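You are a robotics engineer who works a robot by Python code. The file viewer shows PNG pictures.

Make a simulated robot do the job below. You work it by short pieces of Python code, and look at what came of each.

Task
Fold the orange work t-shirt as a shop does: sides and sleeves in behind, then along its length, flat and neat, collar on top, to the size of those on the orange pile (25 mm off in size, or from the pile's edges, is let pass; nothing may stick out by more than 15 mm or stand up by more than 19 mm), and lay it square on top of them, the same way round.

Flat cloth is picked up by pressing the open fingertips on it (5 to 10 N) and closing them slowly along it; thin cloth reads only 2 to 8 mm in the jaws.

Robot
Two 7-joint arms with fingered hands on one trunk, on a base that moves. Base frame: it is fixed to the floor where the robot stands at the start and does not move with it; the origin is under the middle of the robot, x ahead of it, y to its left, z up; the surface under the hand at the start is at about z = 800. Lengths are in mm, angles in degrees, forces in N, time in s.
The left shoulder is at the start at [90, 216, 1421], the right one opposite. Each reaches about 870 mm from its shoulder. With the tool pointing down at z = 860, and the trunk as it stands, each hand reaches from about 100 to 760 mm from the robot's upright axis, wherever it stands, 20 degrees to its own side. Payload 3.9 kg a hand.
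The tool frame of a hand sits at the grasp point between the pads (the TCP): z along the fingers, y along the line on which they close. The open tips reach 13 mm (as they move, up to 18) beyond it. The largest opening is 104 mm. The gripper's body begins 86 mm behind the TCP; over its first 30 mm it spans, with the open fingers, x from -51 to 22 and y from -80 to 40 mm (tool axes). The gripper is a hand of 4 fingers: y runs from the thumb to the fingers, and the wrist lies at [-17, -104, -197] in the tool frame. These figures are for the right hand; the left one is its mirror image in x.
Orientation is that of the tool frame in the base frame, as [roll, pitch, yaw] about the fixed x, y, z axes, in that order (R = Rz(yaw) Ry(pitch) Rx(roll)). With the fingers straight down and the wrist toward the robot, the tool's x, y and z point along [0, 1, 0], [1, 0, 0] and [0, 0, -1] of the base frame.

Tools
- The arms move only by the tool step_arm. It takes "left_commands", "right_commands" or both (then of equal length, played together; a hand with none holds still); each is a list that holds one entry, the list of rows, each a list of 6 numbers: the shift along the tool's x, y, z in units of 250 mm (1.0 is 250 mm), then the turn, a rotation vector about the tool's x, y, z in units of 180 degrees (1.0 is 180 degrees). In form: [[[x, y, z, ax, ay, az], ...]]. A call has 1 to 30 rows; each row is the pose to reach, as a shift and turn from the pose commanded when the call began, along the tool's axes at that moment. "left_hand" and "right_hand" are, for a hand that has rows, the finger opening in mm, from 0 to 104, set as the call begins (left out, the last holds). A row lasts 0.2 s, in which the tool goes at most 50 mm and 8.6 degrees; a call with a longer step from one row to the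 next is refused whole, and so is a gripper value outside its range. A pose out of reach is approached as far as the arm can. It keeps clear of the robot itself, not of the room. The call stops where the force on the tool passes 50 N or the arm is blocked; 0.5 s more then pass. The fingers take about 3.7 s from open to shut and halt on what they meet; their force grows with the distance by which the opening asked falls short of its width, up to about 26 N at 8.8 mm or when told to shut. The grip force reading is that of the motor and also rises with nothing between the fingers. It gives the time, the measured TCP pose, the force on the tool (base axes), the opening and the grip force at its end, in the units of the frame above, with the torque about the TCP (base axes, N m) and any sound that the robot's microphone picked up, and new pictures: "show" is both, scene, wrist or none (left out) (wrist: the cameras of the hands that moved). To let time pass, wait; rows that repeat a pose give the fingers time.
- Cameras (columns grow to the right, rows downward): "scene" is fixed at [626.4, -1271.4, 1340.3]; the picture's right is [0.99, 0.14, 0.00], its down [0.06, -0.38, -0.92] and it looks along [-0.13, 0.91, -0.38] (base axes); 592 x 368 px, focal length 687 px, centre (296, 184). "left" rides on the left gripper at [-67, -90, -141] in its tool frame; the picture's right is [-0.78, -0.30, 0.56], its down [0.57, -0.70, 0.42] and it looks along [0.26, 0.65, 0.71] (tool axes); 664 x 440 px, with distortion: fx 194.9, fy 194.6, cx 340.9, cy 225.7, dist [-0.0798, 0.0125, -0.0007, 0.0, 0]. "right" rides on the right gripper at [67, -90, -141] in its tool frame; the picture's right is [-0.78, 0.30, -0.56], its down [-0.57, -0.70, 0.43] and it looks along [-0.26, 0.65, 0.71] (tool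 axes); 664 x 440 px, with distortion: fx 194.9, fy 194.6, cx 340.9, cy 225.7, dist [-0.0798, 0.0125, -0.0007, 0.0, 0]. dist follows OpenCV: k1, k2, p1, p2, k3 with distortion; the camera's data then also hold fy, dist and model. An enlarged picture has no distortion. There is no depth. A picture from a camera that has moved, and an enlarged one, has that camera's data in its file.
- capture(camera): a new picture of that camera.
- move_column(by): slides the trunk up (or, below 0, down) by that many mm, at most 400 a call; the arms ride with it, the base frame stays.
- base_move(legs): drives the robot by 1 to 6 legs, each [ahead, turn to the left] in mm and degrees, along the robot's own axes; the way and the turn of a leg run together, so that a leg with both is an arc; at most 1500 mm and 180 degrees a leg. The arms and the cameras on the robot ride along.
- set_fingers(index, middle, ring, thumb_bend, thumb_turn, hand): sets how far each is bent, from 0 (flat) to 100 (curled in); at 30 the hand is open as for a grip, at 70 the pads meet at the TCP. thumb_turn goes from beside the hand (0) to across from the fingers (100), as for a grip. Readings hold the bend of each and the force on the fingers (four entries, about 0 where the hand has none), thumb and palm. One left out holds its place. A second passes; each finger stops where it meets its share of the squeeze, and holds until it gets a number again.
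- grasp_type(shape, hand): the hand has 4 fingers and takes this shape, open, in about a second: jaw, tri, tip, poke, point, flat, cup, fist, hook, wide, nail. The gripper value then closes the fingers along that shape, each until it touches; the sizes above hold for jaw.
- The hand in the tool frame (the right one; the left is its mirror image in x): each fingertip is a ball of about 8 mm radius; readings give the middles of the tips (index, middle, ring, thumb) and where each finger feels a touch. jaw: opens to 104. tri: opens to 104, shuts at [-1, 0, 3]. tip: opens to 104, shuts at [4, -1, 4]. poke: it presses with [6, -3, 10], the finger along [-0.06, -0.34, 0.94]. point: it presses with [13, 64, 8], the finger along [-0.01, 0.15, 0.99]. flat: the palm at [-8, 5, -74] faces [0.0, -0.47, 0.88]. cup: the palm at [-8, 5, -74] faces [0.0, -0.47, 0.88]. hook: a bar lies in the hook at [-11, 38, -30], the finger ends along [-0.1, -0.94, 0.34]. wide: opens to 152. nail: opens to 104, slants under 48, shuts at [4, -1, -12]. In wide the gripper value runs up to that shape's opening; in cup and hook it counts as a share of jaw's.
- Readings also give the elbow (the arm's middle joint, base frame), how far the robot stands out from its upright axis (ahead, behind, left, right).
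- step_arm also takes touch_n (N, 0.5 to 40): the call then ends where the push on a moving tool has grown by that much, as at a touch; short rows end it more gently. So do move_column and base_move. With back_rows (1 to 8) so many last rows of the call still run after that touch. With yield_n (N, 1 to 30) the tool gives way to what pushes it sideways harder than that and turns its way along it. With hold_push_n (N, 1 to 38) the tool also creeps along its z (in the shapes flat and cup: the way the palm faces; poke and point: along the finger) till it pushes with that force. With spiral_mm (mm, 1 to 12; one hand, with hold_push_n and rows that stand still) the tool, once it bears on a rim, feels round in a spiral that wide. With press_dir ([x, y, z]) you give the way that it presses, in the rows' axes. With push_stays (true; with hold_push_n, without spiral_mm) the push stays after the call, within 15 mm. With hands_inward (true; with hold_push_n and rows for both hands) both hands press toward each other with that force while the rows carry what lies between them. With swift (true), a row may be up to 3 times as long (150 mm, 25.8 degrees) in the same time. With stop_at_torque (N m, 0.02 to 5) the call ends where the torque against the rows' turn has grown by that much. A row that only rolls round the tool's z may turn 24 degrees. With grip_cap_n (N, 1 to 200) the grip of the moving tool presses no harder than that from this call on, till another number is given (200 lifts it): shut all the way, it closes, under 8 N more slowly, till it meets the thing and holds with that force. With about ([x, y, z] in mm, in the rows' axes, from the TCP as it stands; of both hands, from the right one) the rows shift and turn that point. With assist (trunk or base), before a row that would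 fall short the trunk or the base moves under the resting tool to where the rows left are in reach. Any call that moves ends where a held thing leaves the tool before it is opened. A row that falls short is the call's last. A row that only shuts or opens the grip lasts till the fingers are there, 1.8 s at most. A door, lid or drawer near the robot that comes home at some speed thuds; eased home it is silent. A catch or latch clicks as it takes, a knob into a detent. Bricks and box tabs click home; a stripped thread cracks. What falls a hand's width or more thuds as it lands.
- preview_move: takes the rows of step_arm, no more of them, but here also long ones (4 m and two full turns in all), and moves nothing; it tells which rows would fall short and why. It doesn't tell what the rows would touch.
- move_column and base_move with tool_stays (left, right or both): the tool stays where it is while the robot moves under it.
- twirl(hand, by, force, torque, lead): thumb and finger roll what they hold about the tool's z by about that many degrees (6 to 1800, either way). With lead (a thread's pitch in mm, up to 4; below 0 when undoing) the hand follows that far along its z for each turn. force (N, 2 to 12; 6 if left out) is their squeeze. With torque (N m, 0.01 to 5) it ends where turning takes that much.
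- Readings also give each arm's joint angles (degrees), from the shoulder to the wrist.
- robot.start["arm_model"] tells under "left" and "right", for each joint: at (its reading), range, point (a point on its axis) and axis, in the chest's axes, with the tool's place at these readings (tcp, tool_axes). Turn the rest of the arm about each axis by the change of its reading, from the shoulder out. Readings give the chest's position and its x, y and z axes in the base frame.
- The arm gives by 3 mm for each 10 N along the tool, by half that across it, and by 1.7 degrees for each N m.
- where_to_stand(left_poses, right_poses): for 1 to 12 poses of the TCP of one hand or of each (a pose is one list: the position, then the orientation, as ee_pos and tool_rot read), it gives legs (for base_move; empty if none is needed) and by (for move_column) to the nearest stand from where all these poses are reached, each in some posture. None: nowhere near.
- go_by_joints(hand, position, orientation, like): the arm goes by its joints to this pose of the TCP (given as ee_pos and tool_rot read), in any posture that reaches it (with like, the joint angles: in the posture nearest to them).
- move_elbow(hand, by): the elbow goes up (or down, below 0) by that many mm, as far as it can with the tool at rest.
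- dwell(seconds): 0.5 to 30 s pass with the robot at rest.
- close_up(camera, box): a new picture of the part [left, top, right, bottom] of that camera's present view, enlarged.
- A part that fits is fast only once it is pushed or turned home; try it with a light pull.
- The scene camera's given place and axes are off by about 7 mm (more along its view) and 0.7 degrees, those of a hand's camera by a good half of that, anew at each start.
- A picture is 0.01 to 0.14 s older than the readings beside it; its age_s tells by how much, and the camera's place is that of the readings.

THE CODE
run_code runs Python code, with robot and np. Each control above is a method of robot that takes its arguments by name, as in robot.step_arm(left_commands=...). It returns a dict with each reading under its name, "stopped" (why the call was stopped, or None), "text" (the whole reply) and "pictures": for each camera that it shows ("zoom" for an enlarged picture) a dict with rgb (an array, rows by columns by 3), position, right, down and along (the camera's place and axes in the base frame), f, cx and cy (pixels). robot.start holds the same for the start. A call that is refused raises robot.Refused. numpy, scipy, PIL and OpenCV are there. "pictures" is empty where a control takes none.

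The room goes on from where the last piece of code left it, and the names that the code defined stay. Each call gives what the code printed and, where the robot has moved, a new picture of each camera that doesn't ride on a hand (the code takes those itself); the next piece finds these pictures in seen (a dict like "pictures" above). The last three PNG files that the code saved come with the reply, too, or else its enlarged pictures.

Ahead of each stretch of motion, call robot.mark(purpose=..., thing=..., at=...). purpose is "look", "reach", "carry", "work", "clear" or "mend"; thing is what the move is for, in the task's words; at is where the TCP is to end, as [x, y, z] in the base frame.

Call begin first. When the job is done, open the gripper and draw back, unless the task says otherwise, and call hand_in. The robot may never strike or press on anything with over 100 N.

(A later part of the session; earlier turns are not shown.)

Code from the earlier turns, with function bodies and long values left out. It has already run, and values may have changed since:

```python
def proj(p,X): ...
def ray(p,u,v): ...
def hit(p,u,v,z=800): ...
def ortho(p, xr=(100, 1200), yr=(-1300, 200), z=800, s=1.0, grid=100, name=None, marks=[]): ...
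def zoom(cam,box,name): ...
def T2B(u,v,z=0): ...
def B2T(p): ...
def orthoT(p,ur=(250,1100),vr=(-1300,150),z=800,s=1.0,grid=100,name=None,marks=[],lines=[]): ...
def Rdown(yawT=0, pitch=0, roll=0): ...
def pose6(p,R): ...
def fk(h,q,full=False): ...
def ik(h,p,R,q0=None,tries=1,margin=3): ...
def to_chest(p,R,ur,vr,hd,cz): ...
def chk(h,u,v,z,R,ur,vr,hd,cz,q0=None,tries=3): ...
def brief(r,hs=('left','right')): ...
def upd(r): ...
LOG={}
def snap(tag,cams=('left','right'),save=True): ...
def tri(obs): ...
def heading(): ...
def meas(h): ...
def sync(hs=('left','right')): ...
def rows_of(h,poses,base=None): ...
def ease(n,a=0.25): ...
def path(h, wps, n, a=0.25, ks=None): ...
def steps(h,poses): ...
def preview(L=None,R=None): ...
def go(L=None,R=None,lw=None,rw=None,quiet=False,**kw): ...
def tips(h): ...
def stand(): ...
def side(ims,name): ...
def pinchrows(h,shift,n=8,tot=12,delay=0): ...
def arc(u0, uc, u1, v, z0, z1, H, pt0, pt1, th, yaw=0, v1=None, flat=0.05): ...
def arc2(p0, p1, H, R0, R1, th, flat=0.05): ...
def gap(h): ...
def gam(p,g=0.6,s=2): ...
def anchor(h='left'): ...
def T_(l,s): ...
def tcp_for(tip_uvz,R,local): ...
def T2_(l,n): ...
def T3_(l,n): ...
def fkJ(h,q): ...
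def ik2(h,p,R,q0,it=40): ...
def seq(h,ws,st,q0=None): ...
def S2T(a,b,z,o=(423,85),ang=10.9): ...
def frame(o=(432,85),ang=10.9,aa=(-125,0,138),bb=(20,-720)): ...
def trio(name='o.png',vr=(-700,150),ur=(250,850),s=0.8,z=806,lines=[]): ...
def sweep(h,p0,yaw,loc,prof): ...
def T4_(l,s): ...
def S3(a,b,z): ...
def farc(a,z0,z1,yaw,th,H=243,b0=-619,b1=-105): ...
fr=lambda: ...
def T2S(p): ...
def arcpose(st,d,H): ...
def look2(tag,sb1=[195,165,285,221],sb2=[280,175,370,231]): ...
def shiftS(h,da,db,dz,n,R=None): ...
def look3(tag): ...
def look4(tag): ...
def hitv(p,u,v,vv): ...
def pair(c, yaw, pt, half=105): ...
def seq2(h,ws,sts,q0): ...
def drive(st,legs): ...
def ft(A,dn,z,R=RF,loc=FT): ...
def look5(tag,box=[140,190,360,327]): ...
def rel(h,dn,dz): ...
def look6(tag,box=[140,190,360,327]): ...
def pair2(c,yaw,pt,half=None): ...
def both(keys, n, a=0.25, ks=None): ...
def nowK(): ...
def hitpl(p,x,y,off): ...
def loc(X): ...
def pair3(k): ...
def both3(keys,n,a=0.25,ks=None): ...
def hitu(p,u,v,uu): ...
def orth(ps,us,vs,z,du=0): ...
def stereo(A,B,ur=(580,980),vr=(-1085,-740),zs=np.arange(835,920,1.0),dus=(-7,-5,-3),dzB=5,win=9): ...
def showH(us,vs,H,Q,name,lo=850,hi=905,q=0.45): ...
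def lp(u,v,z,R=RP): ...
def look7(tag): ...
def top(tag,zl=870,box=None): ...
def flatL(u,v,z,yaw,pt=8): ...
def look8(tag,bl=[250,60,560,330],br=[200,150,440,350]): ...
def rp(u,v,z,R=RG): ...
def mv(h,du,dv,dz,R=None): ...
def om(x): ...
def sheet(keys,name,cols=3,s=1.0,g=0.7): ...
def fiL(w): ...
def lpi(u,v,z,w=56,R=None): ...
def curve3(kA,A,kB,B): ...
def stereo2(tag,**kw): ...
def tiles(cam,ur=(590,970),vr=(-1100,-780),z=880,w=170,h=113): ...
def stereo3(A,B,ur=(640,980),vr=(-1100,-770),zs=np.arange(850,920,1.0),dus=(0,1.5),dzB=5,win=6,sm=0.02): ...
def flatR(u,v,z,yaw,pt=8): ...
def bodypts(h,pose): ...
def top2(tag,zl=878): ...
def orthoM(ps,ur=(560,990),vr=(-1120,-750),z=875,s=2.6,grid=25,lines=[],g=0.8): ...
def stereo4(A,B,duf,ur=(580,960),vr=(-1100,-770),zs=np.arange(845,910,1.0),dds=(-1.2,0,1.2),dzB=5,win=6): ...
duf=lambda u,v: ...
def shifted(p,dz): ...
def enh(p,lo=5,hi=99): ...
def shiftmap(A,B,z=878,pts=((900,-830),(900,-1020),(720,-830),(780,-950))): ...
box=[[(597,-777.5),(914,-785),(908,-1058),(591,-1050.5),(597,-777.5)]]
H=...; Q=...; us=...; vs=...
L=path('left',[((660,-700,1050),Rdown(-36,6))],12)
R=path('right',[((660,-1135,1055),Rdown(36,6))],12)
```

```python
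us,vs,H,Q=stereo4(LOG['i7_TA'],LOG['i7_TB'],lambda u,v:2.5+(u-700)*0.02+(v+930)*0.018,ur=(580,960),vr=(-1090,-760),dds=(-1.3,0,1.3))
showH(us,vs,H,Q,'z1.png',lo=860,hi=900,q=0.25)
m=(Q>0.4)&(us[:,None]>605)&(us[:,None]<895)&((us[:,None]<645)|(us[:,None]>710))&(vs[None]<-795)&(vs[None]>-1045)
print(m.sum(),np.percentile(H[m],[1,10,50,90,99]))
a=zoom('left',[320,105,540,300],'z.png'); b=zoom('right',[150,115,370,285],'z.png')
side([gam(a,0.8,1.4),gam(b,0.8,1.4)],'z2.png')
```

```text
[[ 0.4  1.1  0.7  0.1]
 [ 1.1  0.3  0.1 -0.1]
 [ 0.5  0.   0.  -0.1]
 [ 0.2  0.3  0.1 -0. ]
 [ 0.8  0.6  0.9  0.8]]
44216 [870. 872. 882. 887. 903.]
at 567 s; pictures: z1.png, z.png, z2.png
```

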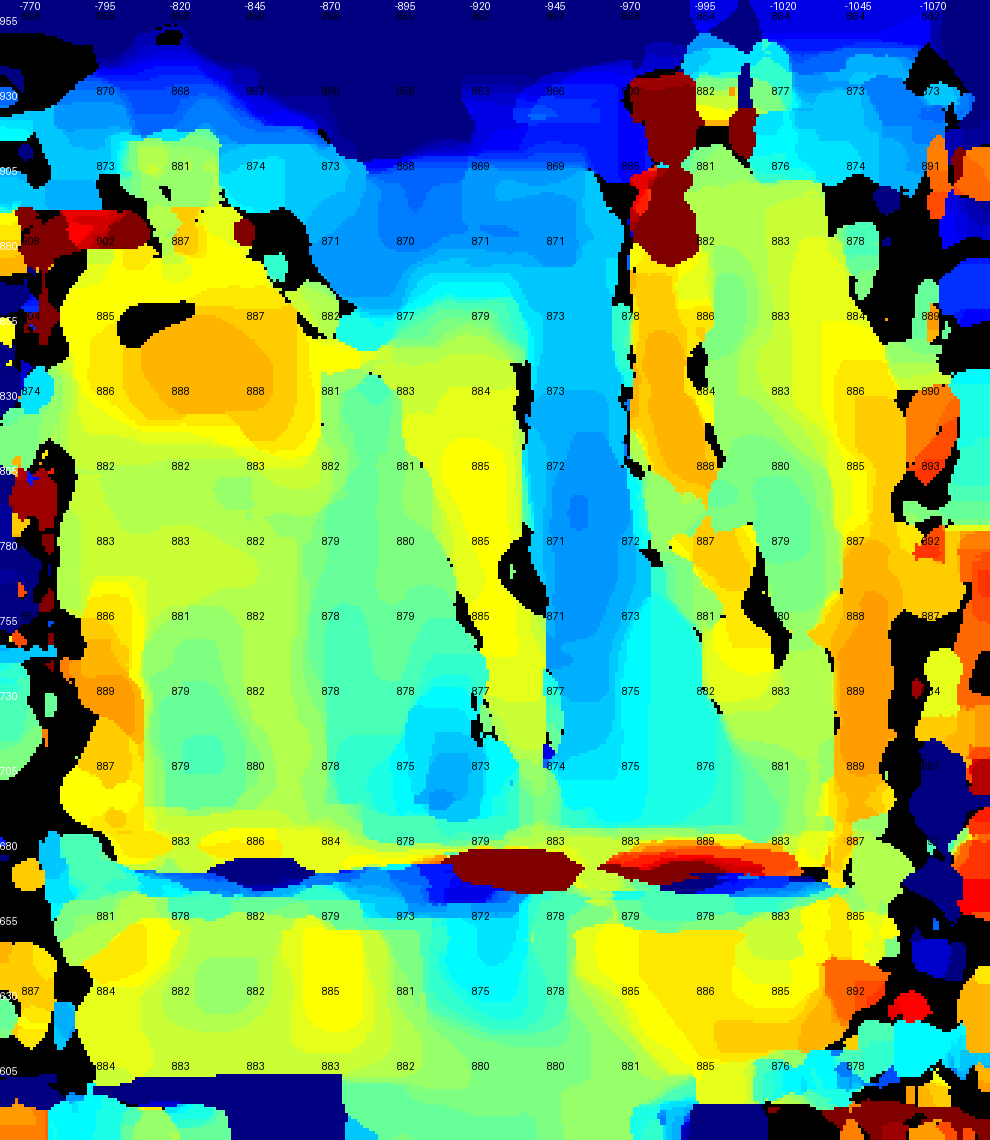

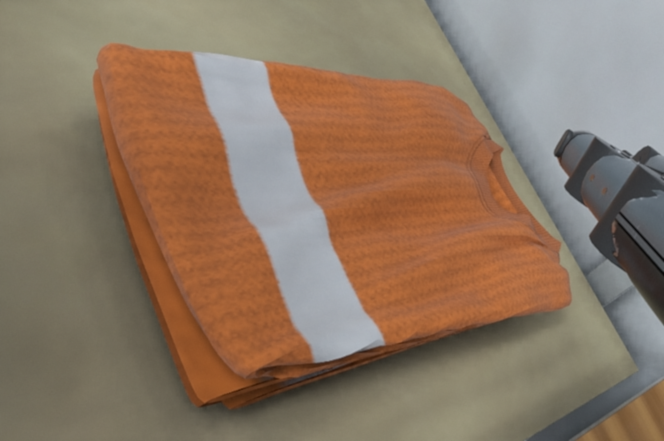

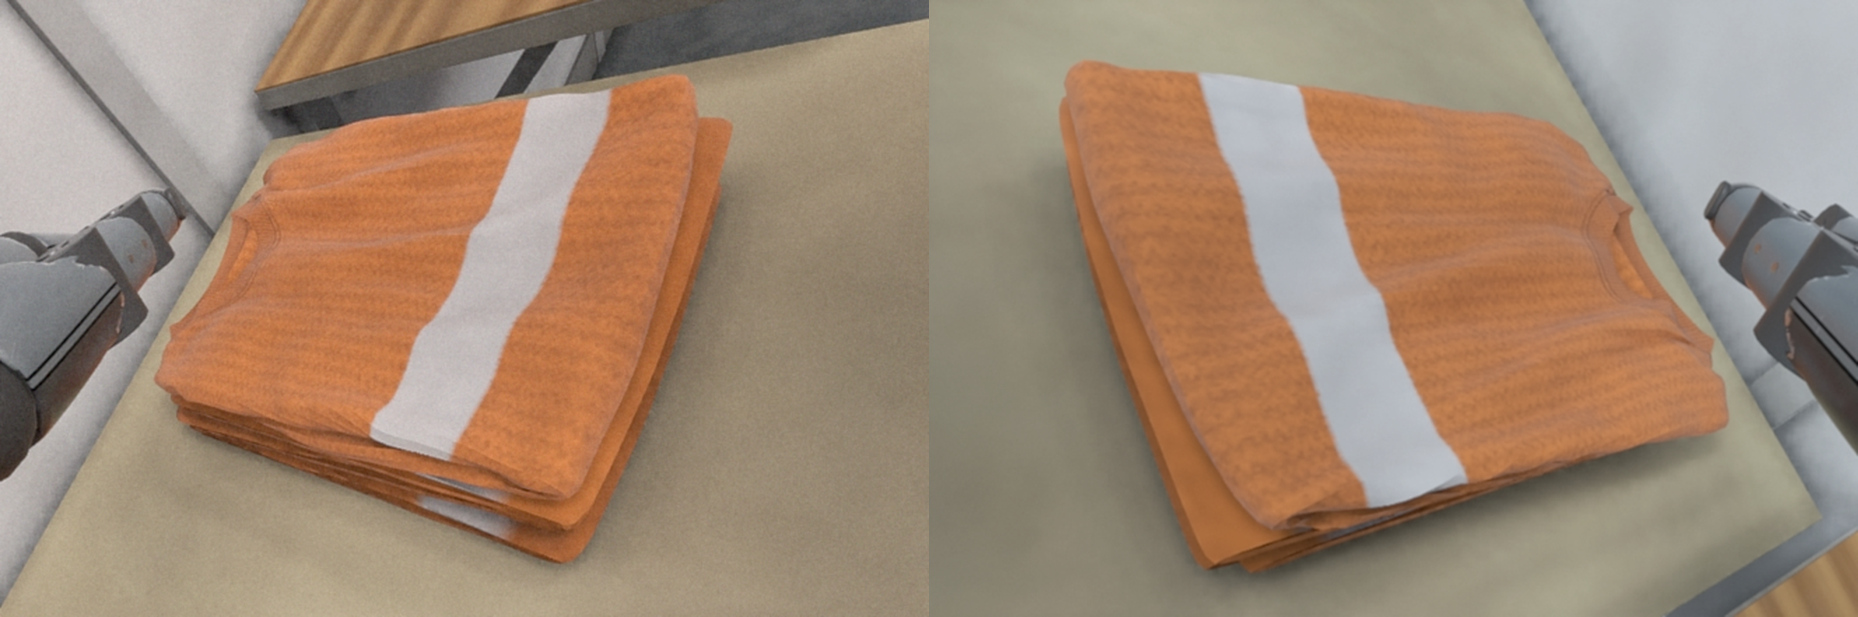

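Request:
hand_in()

```text
Handed in.
```

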